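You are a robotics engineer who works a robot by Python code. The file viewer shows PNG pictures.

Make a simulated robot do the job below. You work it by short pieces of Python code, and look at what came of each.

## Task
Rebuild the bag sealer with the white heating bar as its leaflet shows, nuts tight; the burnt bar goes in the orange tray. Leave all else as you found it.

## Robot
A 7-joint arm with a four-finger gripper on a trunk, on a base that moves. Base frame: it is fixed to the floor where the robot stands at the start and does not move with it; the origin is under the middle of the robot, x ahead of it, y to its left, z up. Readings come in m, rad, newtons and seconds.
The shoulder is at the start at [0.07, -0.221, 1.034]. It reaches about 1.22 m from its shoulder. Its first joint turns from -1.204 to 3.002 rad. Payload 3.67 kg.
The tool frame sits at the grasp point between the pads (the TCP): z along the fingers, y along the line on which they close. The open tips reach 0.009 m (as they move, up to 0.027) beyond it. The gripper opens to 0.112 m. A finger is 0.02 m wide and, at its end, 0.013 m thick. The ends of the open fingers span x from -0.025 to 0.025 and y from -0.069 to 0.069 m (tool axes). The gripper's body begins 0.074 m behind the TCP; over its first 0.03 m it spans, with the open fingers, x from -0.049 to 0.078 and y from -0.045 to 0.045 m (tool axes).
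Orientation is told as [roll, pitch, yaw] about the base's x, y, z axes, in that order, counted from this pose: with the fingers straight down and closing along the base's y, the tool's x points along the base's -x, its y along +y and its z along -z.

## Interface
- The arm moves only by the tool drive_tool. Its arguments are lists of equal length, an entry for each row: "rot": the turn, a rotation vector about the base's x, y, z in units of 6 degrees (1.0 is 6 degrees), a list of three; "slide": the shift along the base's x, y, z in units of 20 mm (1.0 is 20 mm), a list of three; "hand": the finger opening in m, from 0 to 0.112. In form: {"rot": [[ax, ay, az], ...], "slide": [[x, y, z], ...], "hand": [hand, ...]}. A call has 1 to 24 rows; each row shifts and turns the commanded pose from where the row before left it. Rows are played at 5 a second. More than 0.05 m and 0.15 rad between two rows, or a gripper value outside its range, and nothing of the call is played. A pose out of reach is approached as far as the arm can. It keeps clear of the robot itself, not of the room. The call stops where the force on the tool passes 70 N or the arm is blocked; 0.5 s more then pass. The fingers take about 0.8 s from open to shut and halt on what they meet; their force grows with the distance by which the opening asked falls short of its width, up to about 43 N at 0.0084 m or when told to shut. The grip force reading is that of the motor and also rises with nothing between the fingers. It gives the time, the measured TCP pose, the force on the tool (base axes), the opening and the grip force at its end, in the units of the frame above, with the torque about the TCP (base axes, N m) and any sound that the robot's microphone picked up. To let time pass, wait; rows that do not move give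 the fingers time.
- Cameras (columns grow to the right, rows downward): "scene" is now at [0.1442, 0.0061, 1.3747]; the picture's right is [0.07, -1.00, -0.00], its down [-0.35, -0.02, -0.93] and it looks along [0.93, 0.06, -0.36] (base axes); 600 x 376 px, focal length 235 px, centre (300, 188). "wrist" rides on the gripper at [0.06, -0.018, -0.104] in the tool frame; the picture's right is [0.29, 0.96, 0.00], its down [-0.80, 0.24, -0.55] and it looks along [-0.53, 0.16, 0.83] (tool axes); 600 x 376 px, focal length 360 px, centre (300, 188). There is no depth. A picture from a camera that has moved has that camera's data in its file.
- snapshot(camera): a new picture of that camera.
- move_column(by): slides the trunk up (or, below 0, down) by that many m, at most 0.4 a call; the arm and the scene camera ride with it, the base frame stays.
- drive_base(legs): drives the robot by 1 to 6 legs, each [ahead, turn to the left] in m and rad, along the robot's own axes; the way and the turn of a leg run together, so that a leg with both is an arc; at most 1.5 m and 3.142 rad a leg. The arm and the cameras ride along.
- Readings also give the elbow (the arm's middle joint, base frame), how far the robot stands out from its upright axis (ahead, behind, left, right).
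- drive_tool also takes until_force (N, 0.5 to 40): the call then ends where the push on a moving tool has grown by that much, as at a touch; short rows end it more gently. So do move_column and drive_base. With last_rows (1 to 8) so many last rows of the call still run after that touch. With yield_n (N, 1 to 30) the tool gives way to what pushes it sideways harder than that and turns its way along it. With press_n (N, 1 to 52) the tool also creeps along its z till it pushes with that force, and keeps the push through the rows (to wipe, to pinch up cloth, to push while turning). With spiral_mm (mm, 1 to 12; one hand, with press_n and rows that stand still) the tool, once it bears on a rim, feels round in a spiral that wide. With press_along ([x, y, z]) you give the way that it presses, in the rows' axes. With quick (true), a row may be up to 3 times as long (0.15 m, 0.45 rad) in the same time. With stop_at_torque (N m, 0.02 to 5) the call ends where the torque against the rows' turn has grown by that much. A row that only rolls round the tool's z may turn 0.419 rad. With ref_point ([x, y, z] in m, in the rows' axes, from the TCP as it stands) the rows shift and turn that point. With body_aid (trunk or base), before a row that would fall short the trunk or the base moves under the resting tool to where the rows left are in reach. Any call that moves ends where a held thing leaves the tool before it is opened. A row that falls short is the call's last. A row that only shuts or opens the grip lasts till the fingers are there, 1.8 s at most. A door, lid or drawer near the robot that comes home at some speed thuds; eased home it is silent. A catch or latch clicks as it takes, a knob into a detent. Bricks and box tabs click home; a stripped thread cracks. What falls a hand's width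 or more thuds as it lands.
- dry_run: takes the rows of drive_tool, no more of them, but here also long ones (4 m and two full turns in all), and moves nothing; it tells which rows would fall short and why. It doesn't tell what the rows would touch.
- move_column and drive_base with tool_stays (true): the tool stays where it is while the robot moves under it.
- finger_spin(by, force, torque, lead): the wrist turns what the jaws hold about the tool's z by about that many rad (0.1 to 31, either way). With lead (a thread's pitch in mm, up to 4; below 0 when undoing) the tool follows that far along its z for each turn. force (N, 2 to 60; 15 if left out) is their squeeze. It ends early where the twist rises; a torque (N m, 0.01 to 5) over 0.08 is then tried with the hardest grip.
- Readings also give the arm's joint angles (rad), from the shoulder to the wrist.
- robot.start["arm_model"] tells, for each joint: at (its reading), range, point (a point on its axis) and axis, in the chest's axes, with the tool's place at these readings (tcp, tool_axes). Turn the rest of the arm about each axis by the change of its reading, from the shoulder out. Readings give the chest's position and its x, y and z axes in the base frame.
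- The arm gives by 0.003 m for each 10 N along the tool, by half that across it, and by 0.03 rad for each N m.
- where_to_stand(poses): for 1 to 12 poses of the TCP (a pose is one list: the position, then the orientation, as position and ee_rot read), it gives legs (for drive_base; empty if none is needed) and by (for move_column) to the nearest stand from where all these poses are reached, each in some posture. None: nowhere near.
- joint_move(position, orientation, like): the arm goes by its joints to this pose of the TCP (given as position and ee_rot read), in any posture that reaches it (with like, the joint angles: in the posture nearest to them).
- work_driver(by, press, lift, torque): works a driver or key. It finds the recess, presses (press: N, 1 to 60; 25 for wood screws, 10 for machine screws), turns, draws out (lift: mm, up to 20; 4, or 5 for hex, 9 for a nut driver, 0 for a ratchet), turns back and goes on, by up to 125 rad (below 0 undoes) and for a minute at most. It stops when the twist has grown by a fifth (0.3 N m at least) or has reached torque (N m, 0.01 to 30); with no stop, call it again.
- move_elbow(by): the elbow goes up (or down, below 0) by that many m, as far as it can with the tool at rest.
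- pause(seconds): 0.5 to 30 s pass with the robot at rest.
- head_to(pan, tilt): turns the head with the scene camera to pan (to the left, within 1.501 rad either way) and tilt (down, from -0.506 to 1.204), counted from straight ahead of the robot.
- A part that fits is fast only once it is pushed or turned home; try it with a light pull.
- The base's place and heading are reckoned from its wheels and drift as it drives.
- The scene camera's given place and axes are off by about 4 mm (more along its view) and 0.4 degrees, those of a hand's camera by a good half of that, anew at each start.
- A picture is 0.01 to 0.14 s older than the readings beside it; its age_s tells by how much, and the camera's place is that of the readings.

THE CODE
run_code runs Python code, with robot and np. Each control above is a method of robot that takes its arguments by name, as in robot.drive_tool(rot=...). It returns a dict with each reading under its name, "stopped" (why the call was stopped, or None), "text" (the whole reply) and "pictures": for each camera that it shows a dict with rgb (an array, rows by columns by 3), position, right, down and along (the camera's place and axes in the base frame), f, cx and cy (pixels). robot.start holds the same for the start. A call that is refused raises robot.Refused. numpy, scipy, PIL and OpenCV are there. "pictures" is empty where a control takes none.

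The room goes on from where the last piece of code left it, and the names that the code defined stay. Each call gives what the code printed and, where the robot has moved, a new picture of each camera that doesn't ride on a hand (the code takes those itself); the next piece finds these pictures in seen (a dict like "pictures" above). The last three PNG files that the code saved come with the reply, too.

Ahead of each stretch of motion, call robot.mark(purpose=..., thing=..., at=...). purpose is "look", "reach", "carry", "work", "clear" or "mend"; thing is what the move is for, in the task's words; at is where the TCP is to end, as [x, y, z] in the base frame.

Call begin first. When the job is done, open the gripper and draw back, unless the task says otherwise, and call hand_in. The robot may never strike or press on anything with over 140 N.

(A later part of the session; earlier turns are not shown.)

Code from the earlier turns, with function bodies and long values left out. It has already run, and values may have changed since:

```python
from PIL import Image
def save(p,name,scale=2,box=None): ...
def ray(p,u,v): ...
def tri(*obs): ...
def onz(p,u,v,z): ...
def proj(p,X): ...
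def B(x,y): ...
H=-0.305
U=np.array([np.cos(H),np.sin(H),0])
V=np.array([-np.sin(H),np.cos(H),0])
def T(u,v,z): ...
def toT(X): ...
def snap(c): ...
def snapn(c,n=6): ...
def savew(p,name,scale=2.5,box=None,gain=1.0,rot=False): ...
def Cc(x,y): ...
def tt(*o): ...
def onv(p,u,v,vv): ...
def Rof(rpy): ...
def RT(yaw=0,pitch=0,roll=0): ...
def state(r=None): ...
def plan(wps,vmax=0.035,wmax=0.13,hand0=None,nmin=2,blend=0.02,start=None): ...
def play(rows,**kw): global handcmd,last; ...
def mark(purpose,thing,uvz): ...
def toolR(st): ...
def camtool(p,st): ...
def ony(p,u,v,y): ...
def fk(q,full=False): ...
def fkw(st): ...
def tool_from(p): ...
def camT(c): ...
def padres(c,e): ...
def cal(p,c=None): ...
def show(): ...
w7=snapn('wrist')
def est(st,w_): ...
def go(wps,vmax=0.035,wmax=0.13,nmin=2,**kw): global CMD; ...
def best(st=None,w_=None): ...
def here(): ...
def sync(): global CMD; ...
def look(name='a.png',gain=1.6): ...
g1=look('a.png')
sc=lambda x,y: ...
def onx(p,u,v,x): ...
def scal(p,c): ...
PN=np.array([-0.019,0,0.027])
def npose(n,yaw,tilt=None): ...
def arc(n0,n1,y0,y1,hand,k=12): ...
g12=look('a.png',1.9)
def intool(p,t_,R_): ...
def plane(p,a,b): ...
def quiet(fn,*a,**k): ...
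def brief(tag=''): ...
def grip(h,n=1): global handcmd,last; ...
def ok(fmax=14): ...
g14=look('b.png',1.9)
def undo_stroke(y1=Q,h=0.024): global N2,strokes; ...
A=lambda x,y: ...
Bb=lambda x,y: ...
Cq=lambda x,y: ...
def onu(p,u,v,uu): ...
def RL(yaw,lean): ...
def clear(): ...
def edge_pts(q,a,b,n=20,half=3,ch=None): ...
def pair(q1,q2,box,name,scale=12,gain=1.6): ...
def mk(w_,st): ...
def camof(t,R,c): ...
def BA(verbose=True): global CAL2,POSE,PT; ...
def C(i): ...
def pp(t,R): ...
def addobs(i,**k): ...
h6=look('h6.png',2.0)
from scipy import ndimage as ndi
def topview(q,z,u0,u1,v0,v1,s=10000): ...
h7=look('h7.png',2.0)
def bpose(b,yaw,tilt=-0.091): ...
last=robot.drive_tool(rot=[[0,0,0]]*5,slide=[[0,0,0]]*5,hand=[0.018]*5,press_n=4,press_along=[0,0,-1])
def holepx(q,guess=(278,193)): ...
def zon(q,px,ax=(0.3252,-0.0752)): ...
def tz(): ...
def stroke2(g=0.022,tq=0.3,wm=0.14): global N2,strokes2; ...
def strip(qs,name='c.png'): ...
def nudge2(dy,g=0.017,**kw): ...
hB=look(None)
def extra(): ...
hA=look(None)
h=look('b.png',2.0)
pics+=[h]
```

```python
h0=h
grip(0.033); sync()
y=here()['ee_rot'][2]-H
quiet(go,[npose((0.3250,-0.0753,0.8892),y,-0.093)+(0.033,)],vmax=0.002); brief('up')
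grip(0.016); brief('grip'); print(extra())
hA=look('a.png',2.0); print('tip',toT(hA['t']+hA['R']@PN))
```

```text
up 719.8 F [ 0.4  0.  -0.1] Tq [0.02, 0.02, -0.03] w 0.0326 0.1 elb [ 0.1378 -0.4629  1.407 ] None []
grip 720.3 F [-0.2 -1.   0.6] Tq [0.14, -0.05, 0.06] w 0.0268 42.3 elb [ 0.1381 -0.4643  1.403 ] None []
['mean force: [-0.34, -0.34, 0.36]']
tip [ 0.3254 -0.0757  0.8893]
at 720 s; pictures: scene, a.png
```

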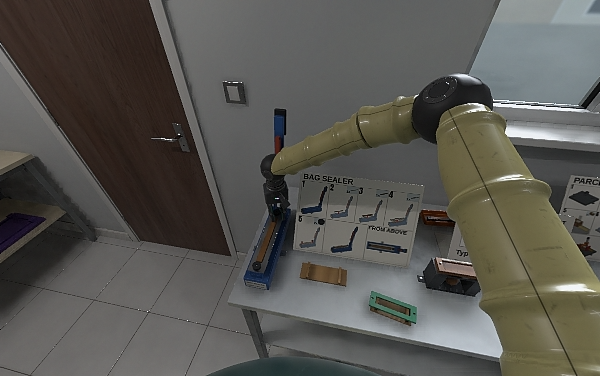

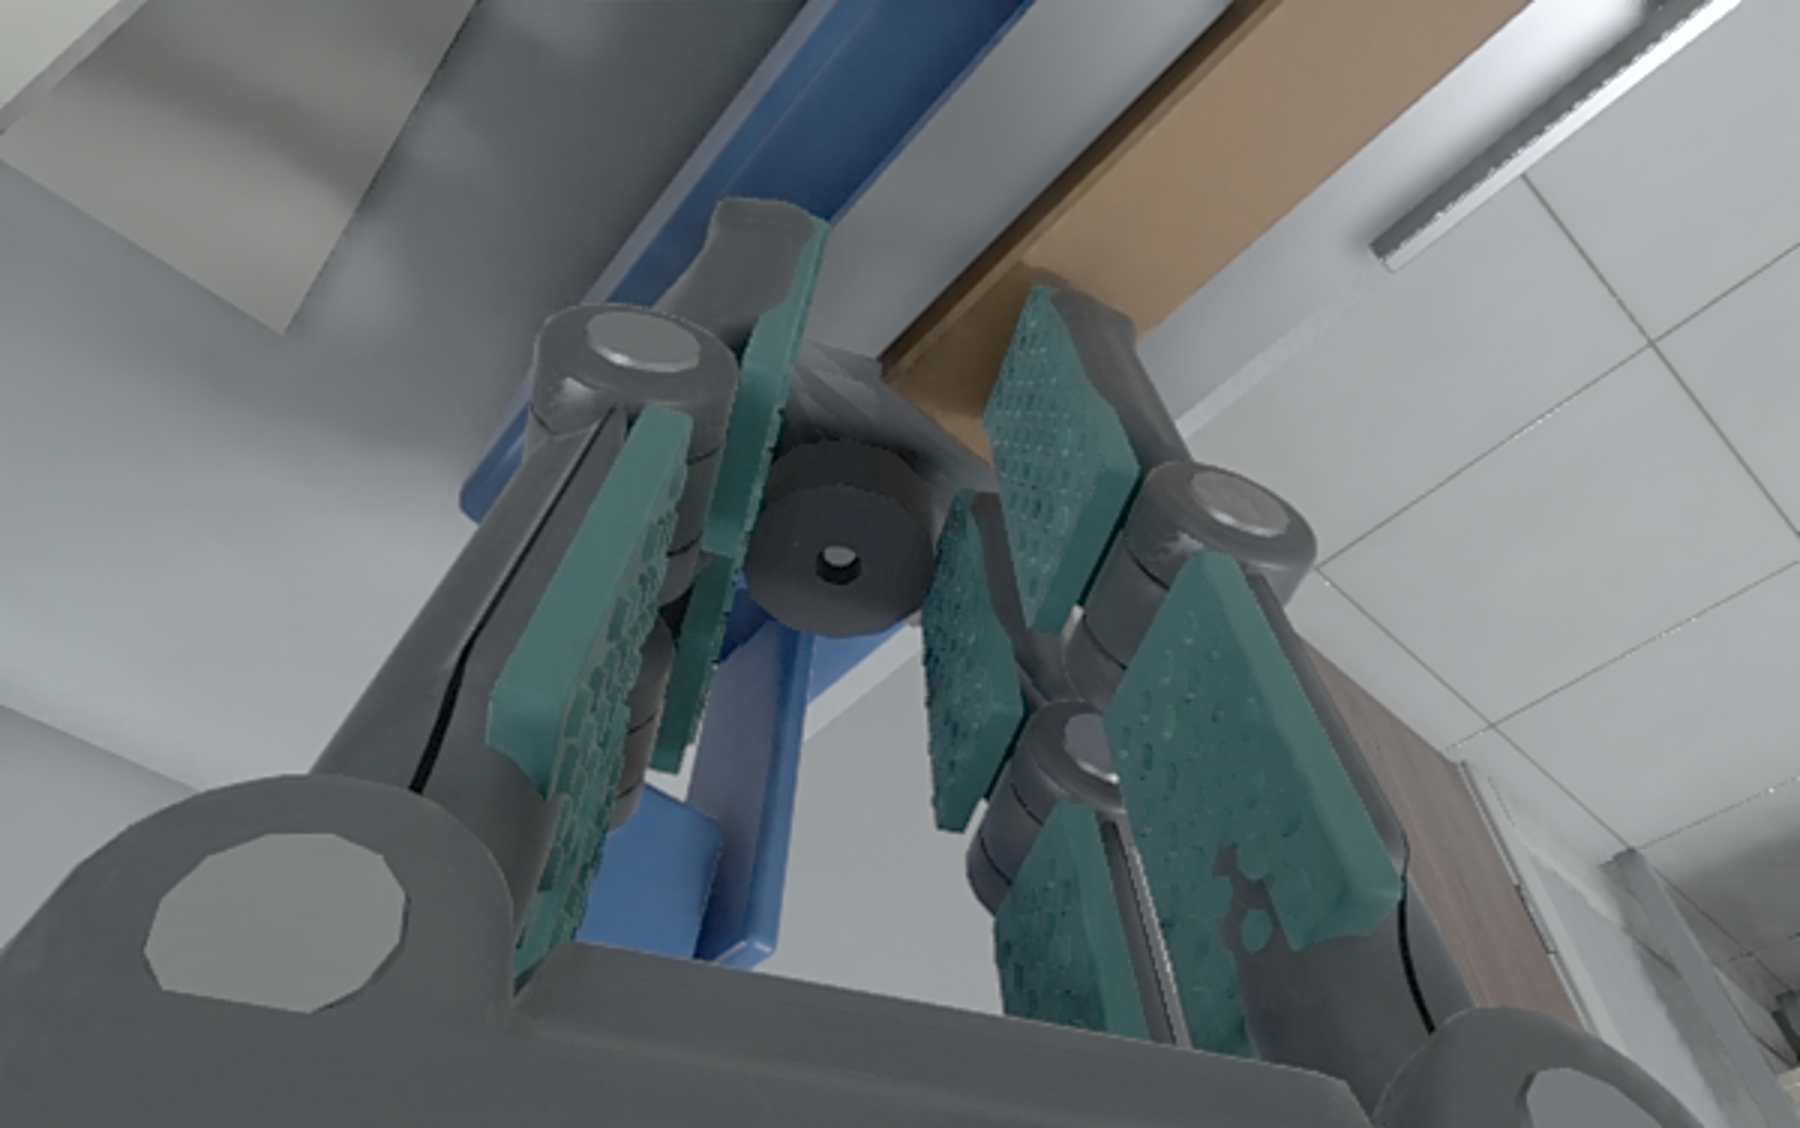

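```python
nudge2(-0.10,g=0.016,wmax=0.02,stop_at_torque=0.95); print(extra())
hB=look('b.png',2.0); pair(hA,hB,(235,135,325,220),'p.png',10,2.6); print('tip',toT(hB['t']+hB['R']@PN), hA['st']['ee_rot'][2]-H)
```

```text
nudge 723.1 F [ 2.5 -1.   3.4] Tq [-0.03, -0.07, 0.61] w 0.027 42.6 elb [ 0.1376 -0.4544  1.4156] None []
   twist 0.644 yaw 0.345
[]
tip [ 0.3258 -0.0745  0.8892] 0.429
at 723 s; pictures: scene, b.png, p.png
```

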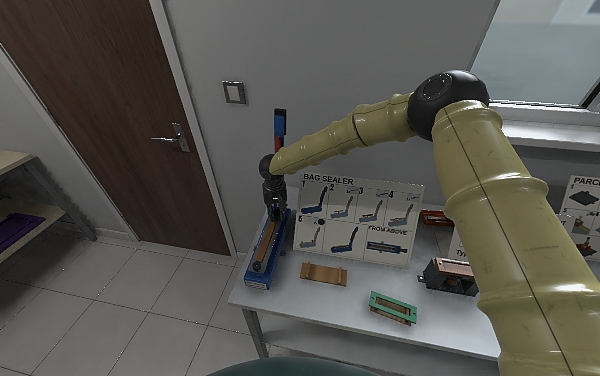

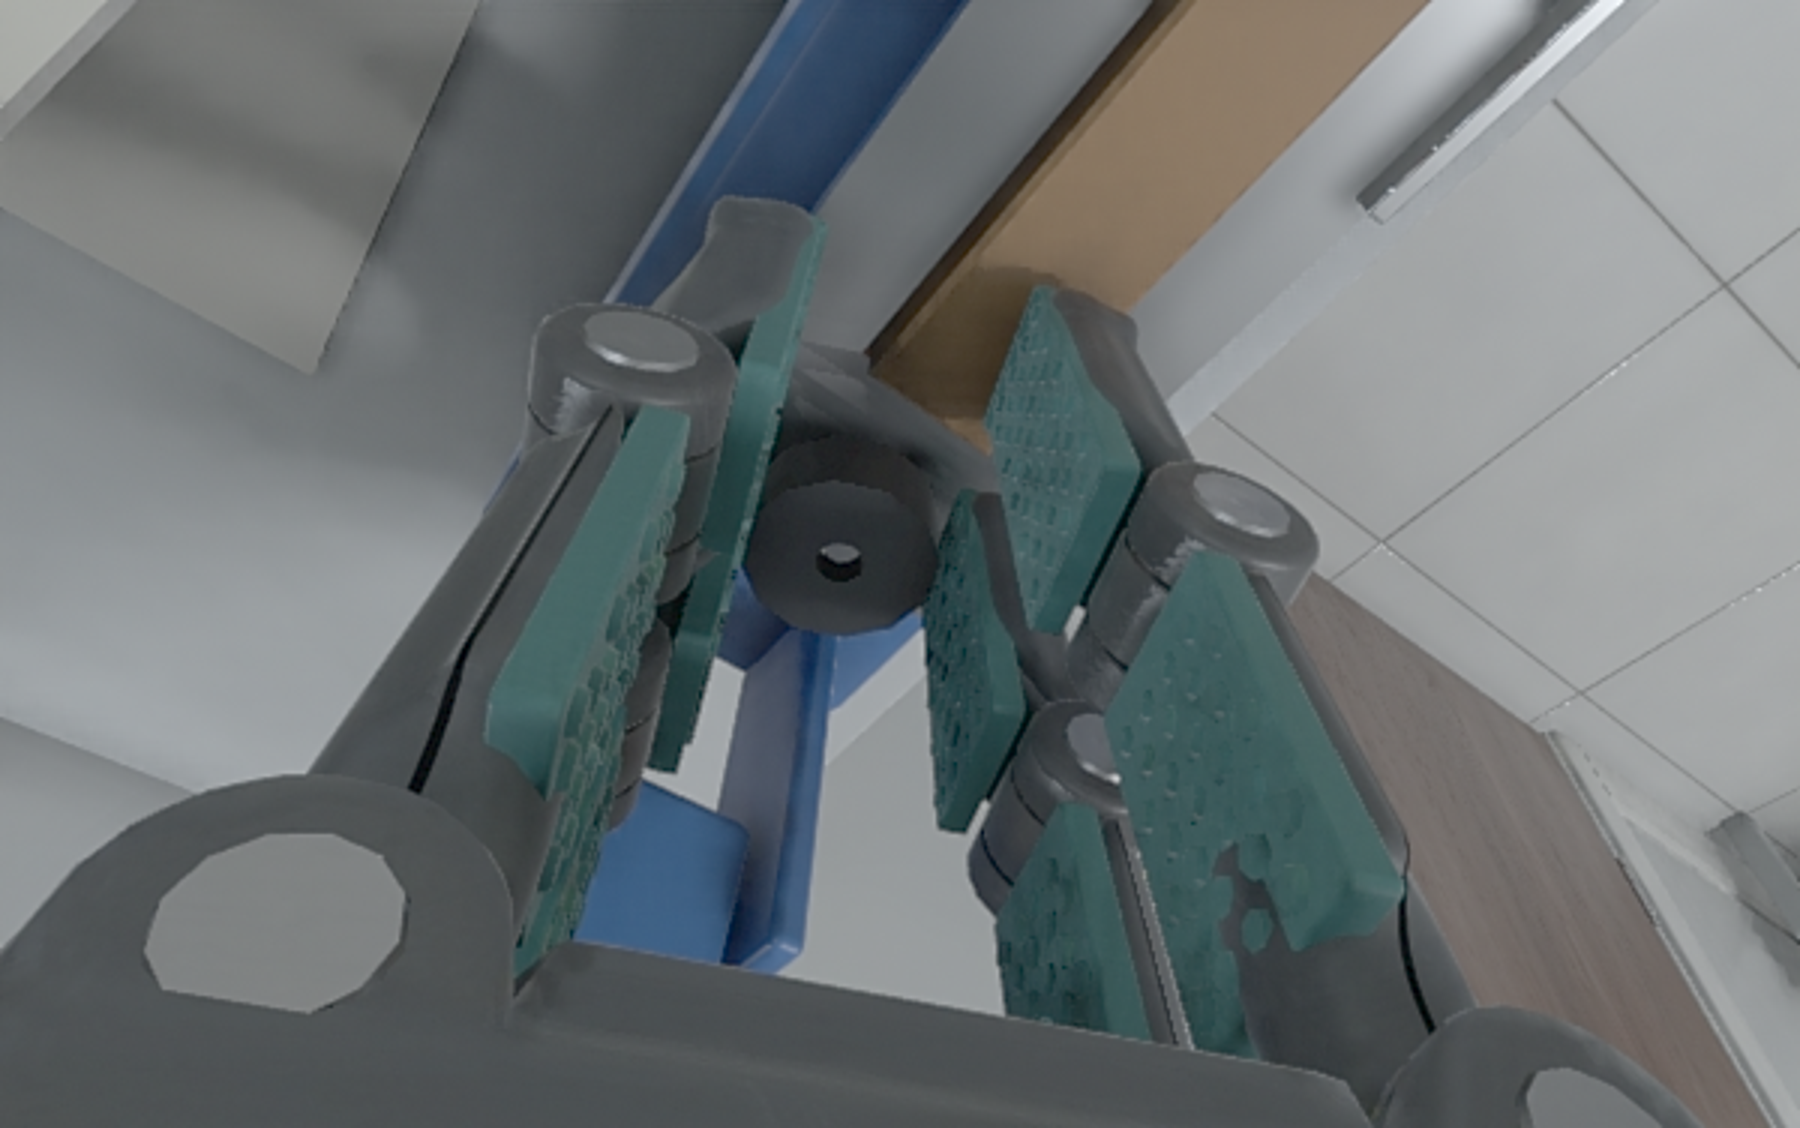

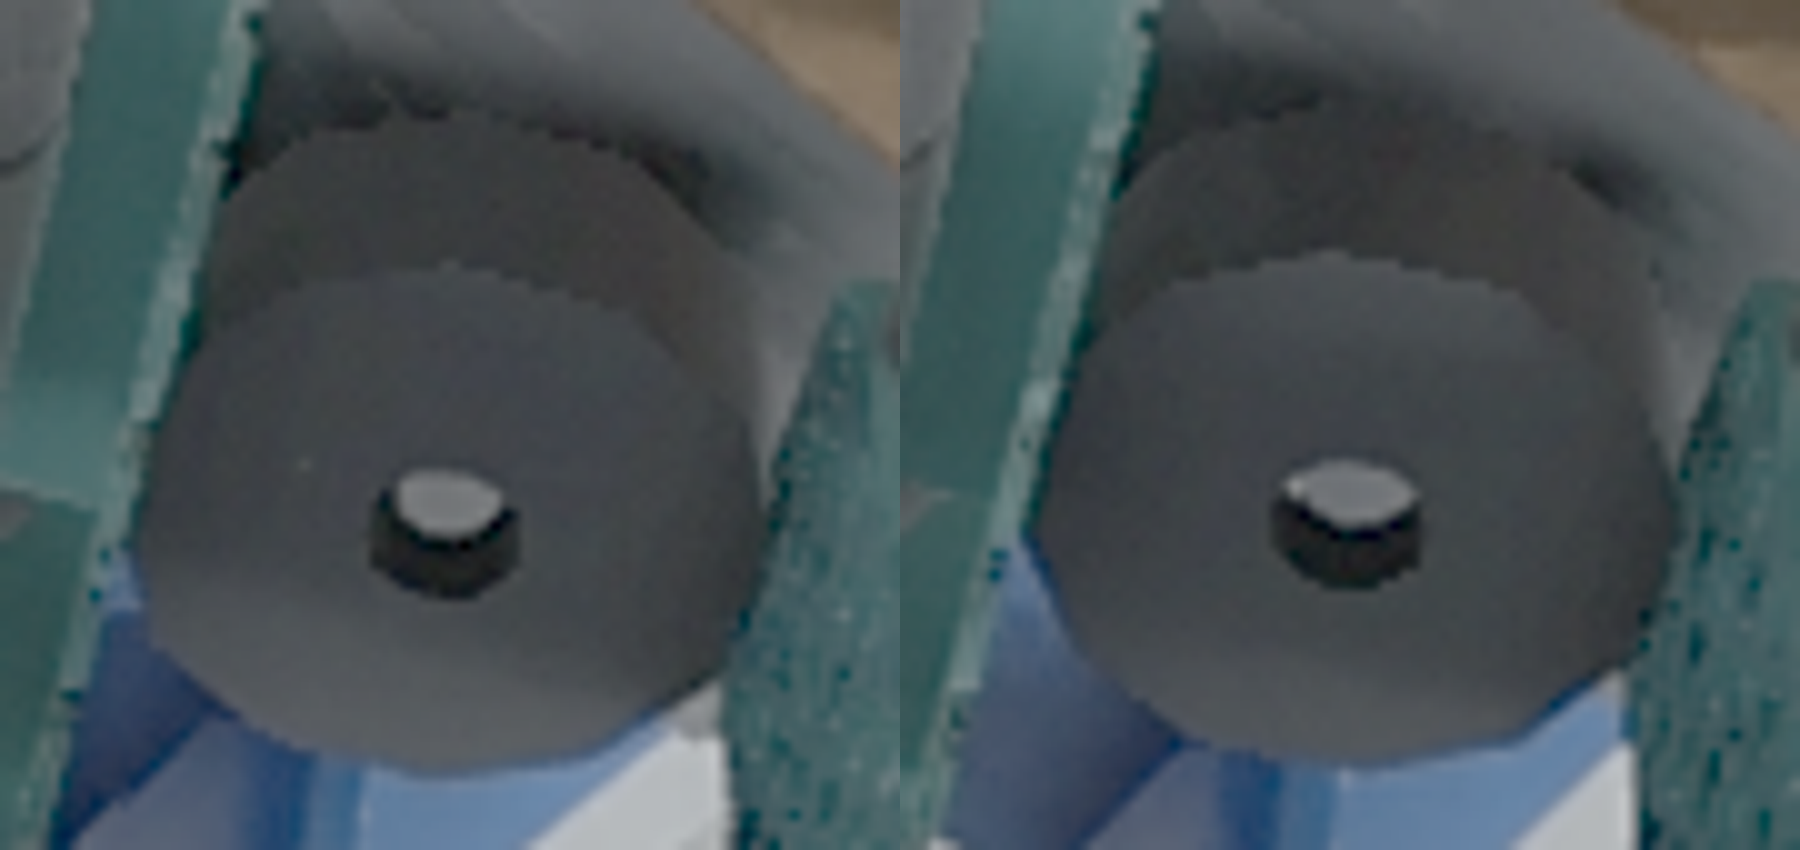

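```python
from scipy.optimize import minimize
def phase(q,c=(0.3252,-0.0753),z=0.893,half=1.0):
    g=ndi.gaussian_filter(np.sqrt(q['rgb'].astype(float)),(0.5,0.5,0))
    cam=toT(q['position']); a0=np.arctan2(c[1]-cam[1],c[0]-cam[0])
    th=np.r_[a0+np.linspace(-half,half,120),a0+np.pi+np.linspace(-0.7,0.7,80)]
    def samp(r,cu,cv):
        X=T(0,0,z)+(cu+r*np.cos(th))[:,None]*U+(cv+r*np.sin(th))[:,None]*V; p=proj(q,X)
        return np.stack([ndi.map_coordinates(g[...,k],[p[:,1]-.5,p[:,0]-.5],order=1) for k in range(3)],1)
    def cost(x):
        cu,cv,R,ph=c[0]+x[0]/1000,c[1]+x[1]/1000,0.0145+x[2]/1000,x[3]
        r=R*np.cos(np.pi/12)/np.cos(((th-ph)%(np.pi/6))-np.pi/12)
        return -np.mean(np.sqrt(np.linalg.norm(samp(r+0.00025,cu,cv)-samp(r-0.00025,cu,cv),axis=1)))
    res=[minimize(cost,[a,b,0,p],method='Nelder-Mead',options=dict(initial_simplex=np.array([a,b,0,p])+np.vstack([np.zeros(4),np.diag([.4,.4,.3,.08])]),xatol=2e-3,fatol=1e-4)) for p in (0,0.17,0.35) for a,b in ((0,0),(0.7,0),(-0.7,0),(0,.7),(0,-.7))]
    b=min(res,key=lambda r:r.fun); return np.round(np.r_[b.x[:3],b.x[3]%(np.pi/6),b.fun],3)
for nm,q in [('g12',g12)]+[('p%d'%i,q) for i,q in enumerate(pics)]+[('hA',hA),('hB',hB)]:
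    print(nm,round(q['st']['ee_rot'][2]-H,3),phase(q))
```

```text
g12 -0.791 [-0.275 -0.306 -0.385  0.007 -0.785]
p0 -0.58 [ 0.82   0.033 -0.317  0.261 -0.944]
p1 -0.806 [ 0.524 -0.612 -0.282  0.173 -0.907]
p2 -0.787 [ 1.084 -0.092 -0.254  0.135 -0.894]
p3 0.43 [ 1.207  0.577 -0.323  0.132 -1.159]
hA 0.429 [ 1.011  0.049 -0.409  0.13  -1.115]
hB 0.345 [ 0.765  0.886 -0.392  0.122 -1.163]
at 723 s; pictures: none, as the robot has not moved
```

```python
from PIL import ImageDraw
out=[]
for q in pics+[hA,hB]:
    f=phase(q); cu,cv=0.3252+f[0]/1000,-0.0753+f[1]/1000
    a=topview(q,0.893,cu-0.018,cu+0.018,cv-0.018,cv+0.018,16000)[:570,:570].astype(float)
    a=np.clip((a-35)*2.6,0,255).astype(np.uint8); im=Image.fromarray(a); d=ImageDraw.Draw(im)
    for k in range(12):
        t=0.13+k*np.pi/6
        d.line([(288-16000*r*np.sin(t),288-16000*r*np.cos(t)) for r in (0.0150,0.0165)],fill=(255,0,0))
    out.append(np.array(im))
Image.fromarray(np.concatenate([np.concatenate(out[:3],1),np.concatenate(out[3:],1)],0)).save('tv.png')
```

```text
at 723 s; pictures: tv.png
```

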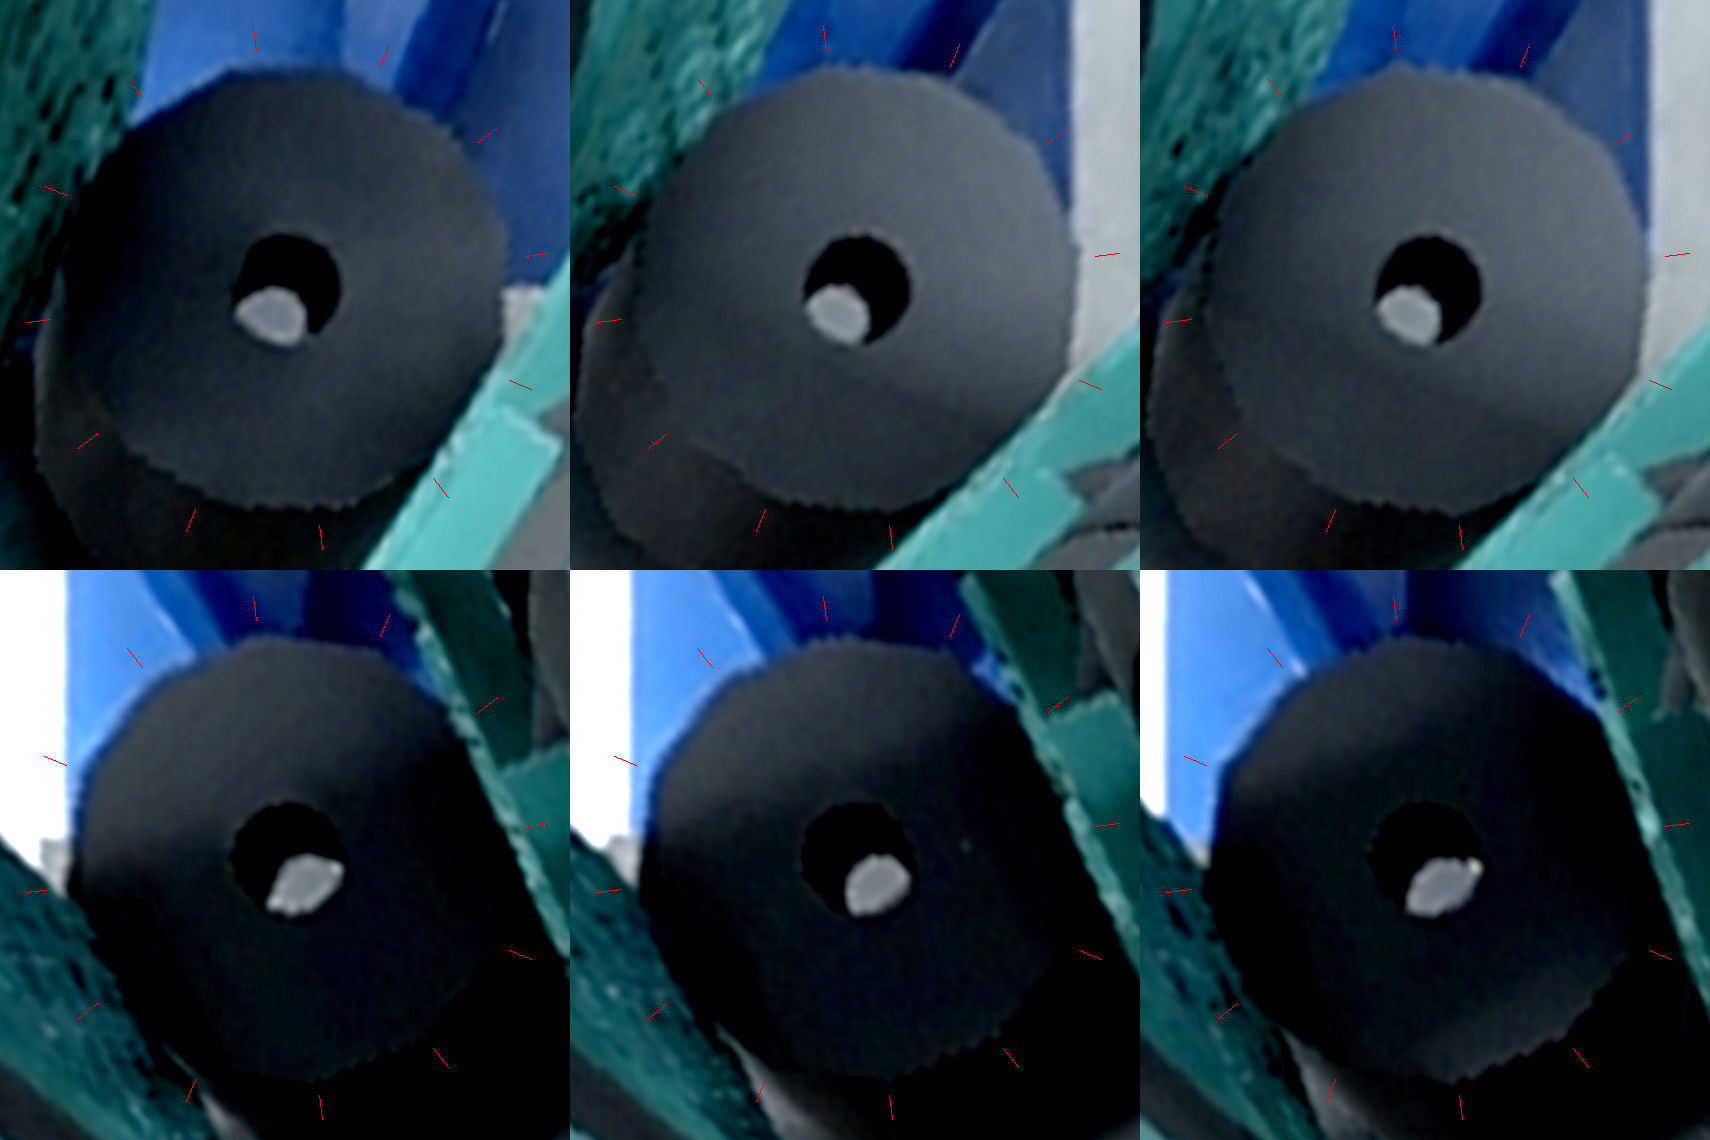

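```python
mark('reach','front knob nut',(0.0851,-0.0742,0.9105))
grip(0.036); sync()
go([npose((0.324,-0.075,0.915),0.35)+(0.038,),((0.25,-0.078,0.955),RT(0.6,-0.06),0.040),((0.11,-0.075,0.955),RT(2.0),0.040),((0.0851,-0.0742,0.932),RT(2.328),0.040)]); brief()
h15=look('h15.png',2.0); print(proj(h15,T(0.0852,-0.0745,0.893))*3)
```

```text
t 727.8 uvz [ 0.0867 -0.0735  0.9324] rpy [ 0.002 -0.002  2.325] F [0.2 0.2 0. ] Tq [-0.02, -0.01, -0.01] w 0.0393 gf 0.0 stop None
    ['joint angles: [1.902, -0.028, 1.087, 1.906, -1.377, -1.011, -0.538]', "joints allow a turn about the tool's z of: [3.665, -2.443]"]
    true uvz [ 0.0861 -0.0735  0.9331] rpy [ 0.0018 -0.0028  2.3256]
 727.8 F [0.2 0.2 0. ] Tq [-0.02, -0.01, -0.01] w 0.0393 0.0 elb [ 0.1403 -0.4826  1.4033] None []
[887.947  389.9386]
at 728 s; pictures: scene, h15.png
```

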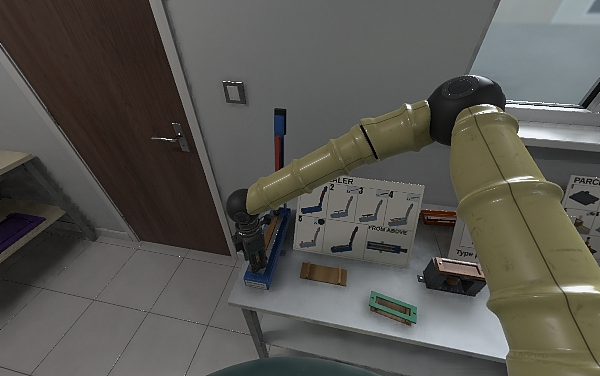

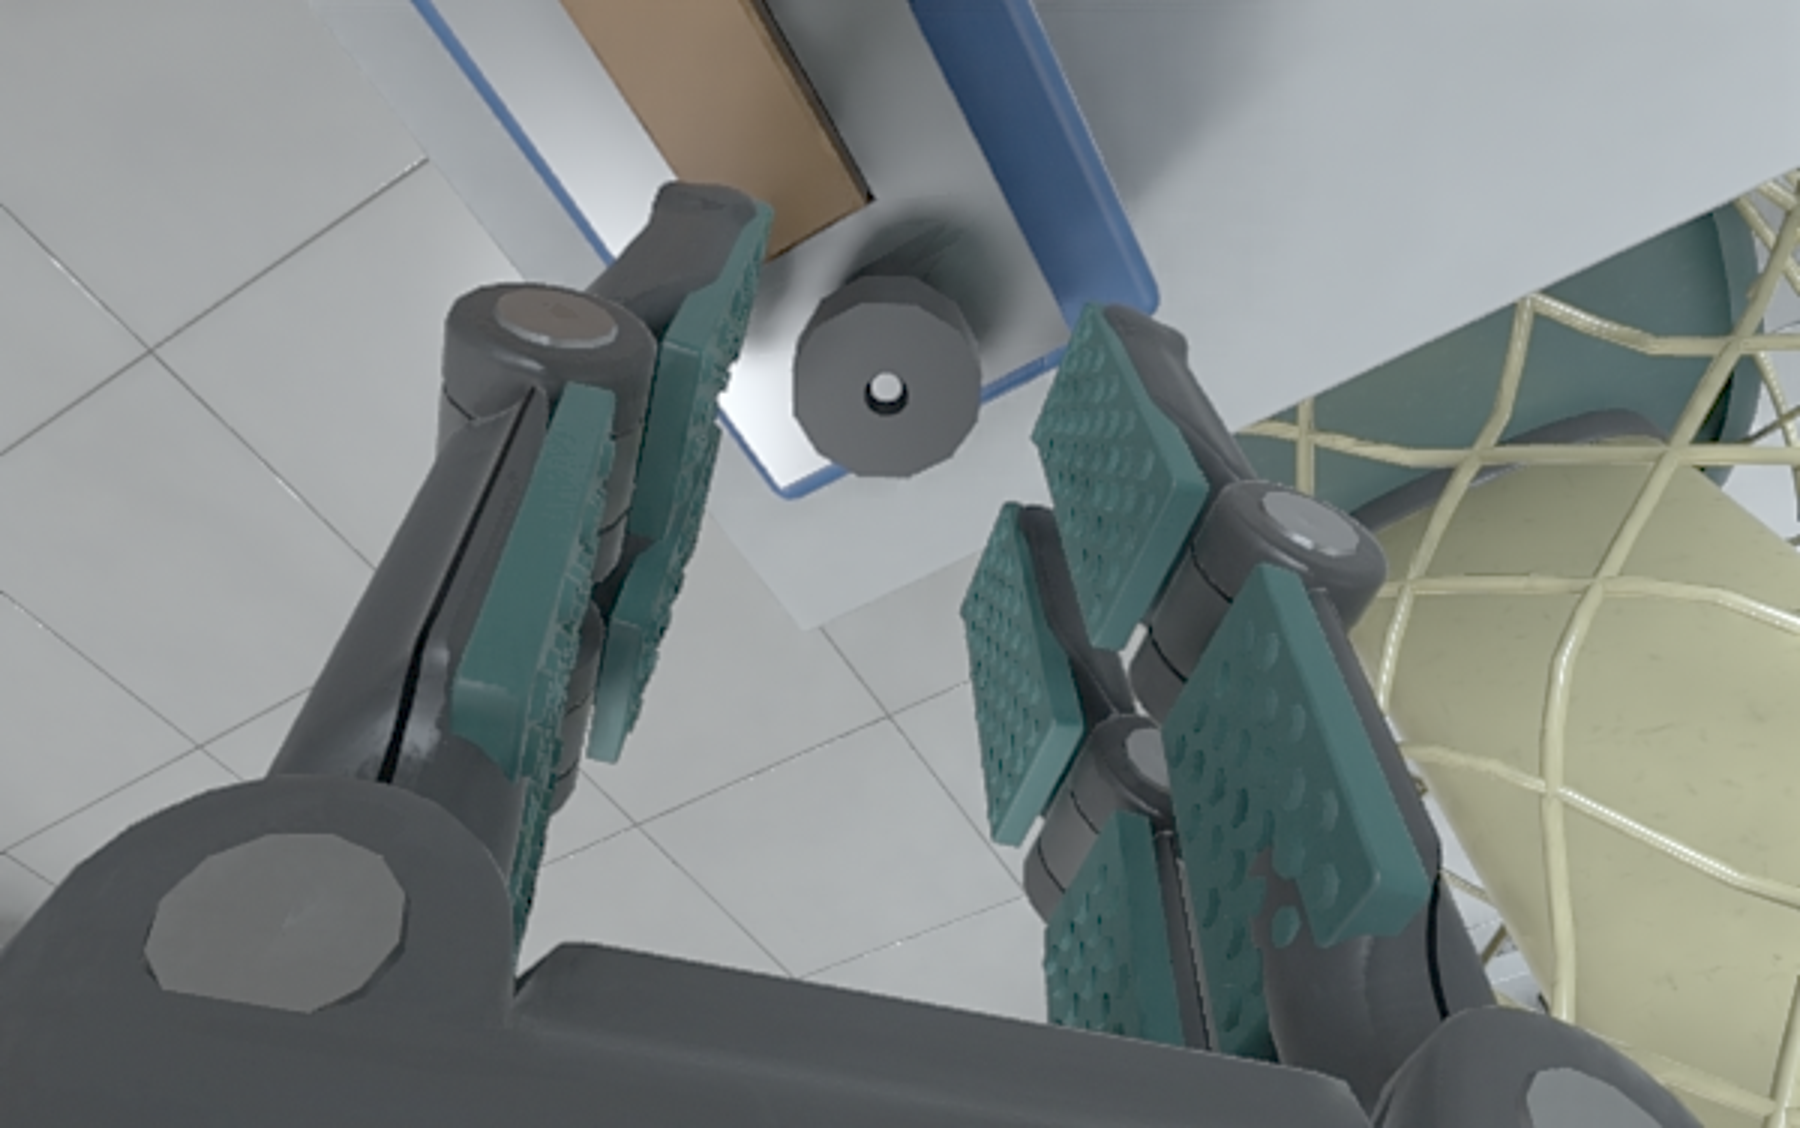

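```python
c1=toT(onz(h15,886/3,394/3,0.893)); print(c1)
sync(); S1=(0.0850,-0.0741)
quiet(go,[(S1+(0.9112,),RT(2.328),0.033)],vmax=0.01); brief('down'); show()
mark('work','front knob nut',S1+(0.911,))
grip(0.013); brief('grip')
kA=look(None); print(phase(kA,S1), phase(h7,S1), phase(g1,S1))
quiet(go,[(S1+(0.9110,),RT(1.2),0.013)],wmax=0.05,stop_at_torque=0.7); brief('turn'); show(); print(extra())
kB=look('b.png',2.0); print(phase(kB,S1))
```

```text
[ 0.0848 -0.0739  0.893 ]
down 729.3 F [ 0.3 -0.6  1.4] Tq [-0.02, -0.1, -0.03] w 0.0341 0.2 elb [ 0.1447 -0.4784  1.3905] None []
    true uvz [ 0.0851 -0.0749  0.9107] rpy [ 0.002  -0.0026  2.3225]
grip 729.8 F [0.6 1.1 1.4] Tq [0.0, -0.06, -0.04] w 0.0237 41.3 elb [ 0.1432 -0.4752  1.3925] None []
[-0.735  0.117 -0.381  0.243 -1.749] [ 0.532 -0.17  -0.544  0.006 -1.635] [ 0.206 -0.044 -0.419  0.013 -1.212]
turn 732.5 F [0.6 1.3 0. ] Tq [0.0, -0.04, -0.19] w 0.0243 42.5 elb [ 0.1411 -0.4722  1.4014] stopped in row 6: the torque grew by the amount asked; the commanded pose is now the measured one []
    true uvz [ 0.0849 -0.0743  0.9107] rpy [-0.0011 -0.0023  2.1334]
['stopped in row 6: the torque grew by the amount asked; the commanded pose is now the measured one']
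[-0.378  0.182 -0.441  0.236 -1.892]
at 733 s; pictures: scene, b.png
```

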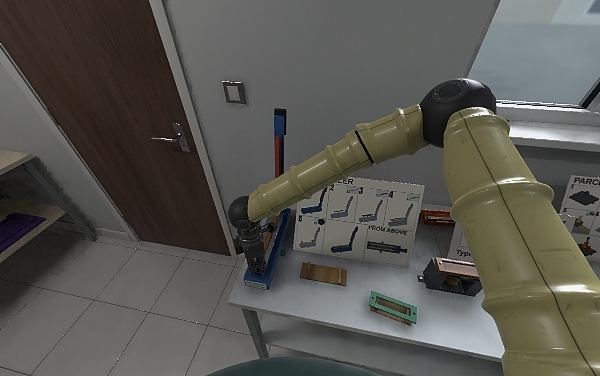

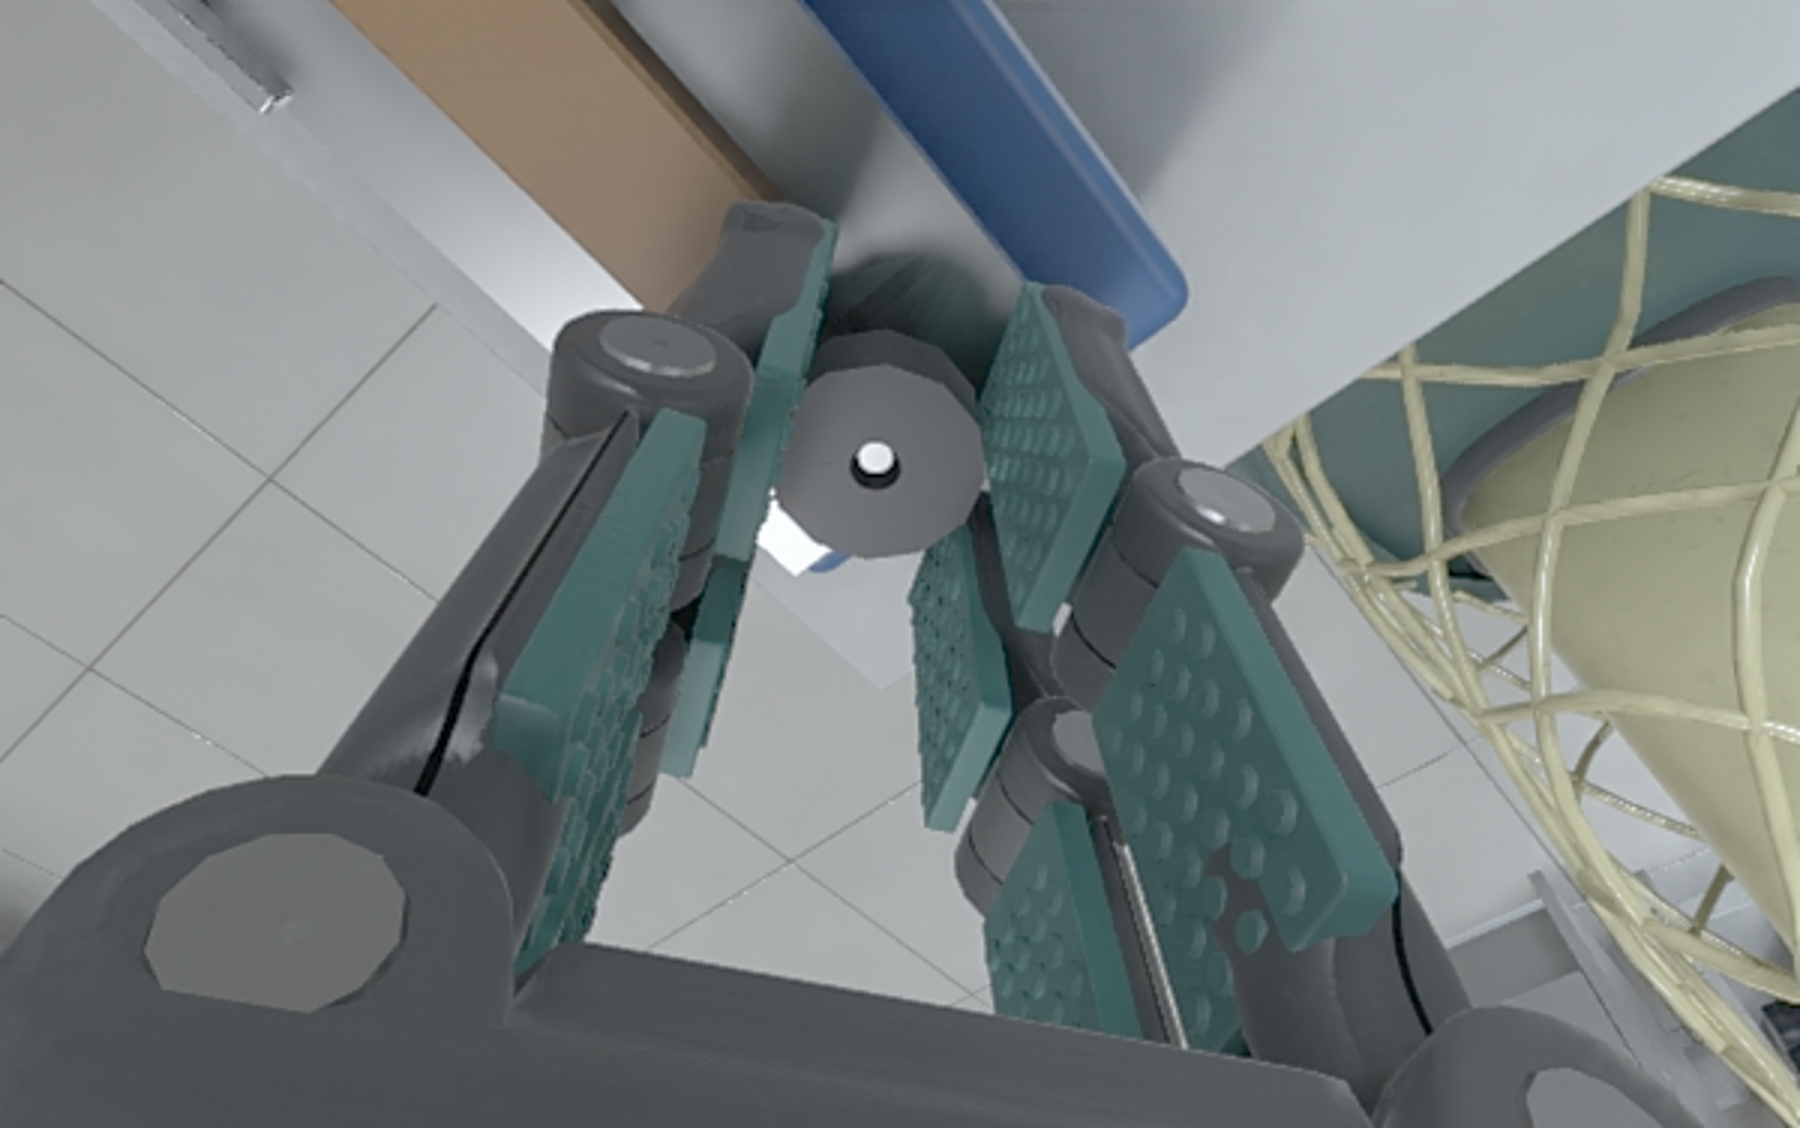

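```python
print('h15',phase(h15,S1),'h6',phase(h6,(0.085,-0.073),0.8945))
ims=[topview(q,0.893,0.078,0.093,-0.082,-0.067,24000) for q in (w7,g1,h7,kA,kB)]
Image.fromarray(np.clip(np.concatenate(ims,1)*1.2,0,255).astype(np.uint8)).save('tv2.png')
out=[]
for q in (g1,h7,h15,kA,kB,w7):
    f=phase(q,S1); cu,cv=S1[0]+f[0]/1000,S1[1]+f[1]/1000
    a=topview(q,0.893,cu-0.018,cu+0.018,cv-0.018,cv+0.018,16000)[:570,:570].astype(float)
    a=np.clip((a-20)*1.8,0,255).astype(np.uint8); im=Image.fromarray(a); d=ImageDraw.Draw(im)
    for k in range(12):
        t=0.0+k*np.pi/6
        d.line([(288-16000*r*np.sin(t),288-16000*r*np.cos(t)) for r in (0.0150,0.0165)],fill=(255,0,0))
    out.append(np.array(im))
Image.fromarray(np.concatenate([np.concatenate(out[:3],1),np.concatenate(out[3:],1)],0)).save('tv.png')
```

```text
h15 [-0.281  0.185 -0.437  0.244 -1.797] h6 [-0.158 -0.122 -0.506  0.076 -1.934]
at 733 s; pictures: tv2.png, tv.png
```

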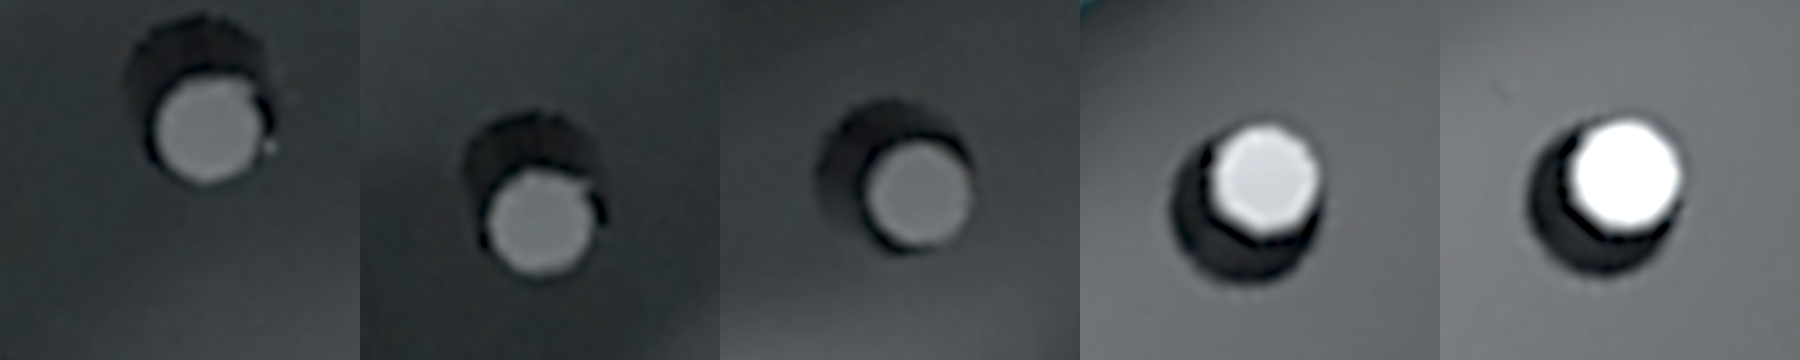

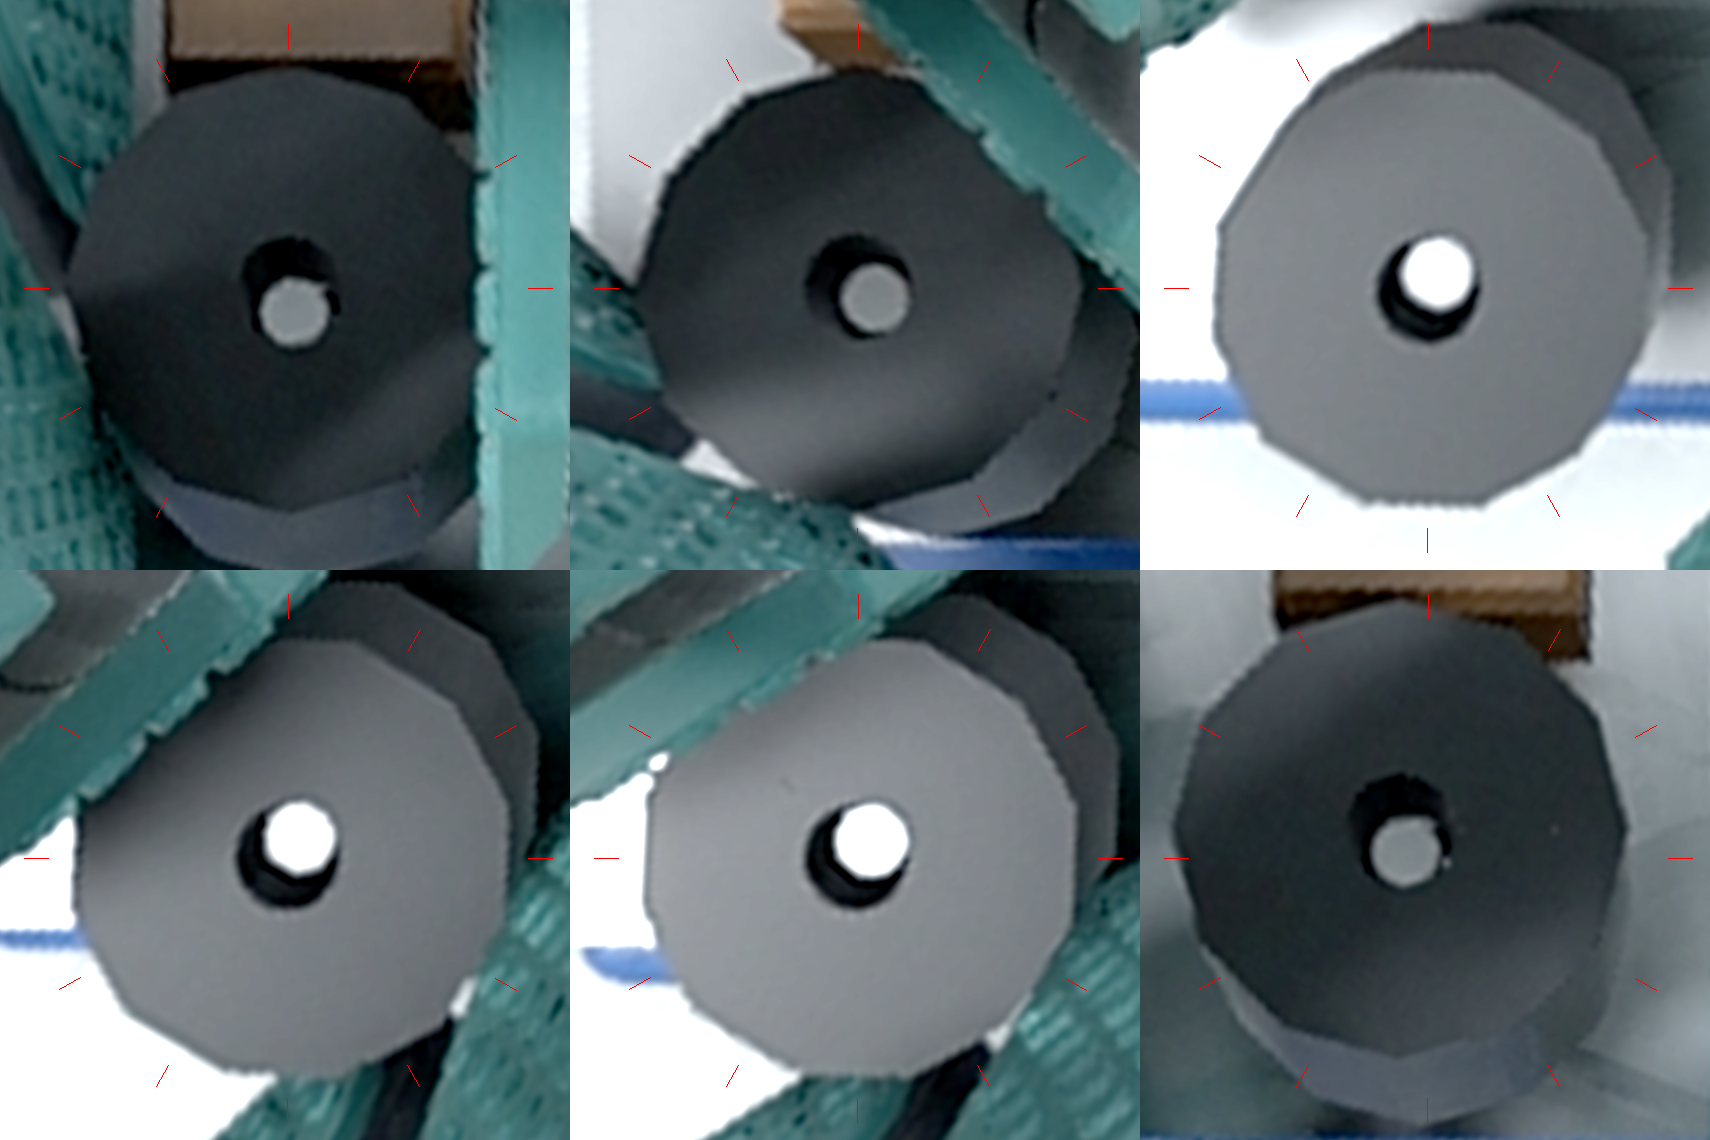

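```python
sync(); y=here()['ee_rot'][2]-H
quiet(go,[(S1+(0.9108,),RT(y-0.15),0.013)],wmax=0.02,stop_at_torque=1.2); brief('turn'); show(); print(extra())
kC=look('b.png',2.0); print(phase(kC,S1))
```

```text
turn 735.4 F [0.7 1.2 0. ] Tq [-0.09, 0.07, 0.88] w 0.0251 42.9 elb [ 0.1401 -0.4721  1.4006] None []
    true uvz [ 0.0849 -0.0745  0.9112] rpy [-0.0047 -0.0016  2.0237]
[]
[-0.434  0.223 -0.341  0.222 -1.98 ]
at 735 s; pictures: scene, b.png
```

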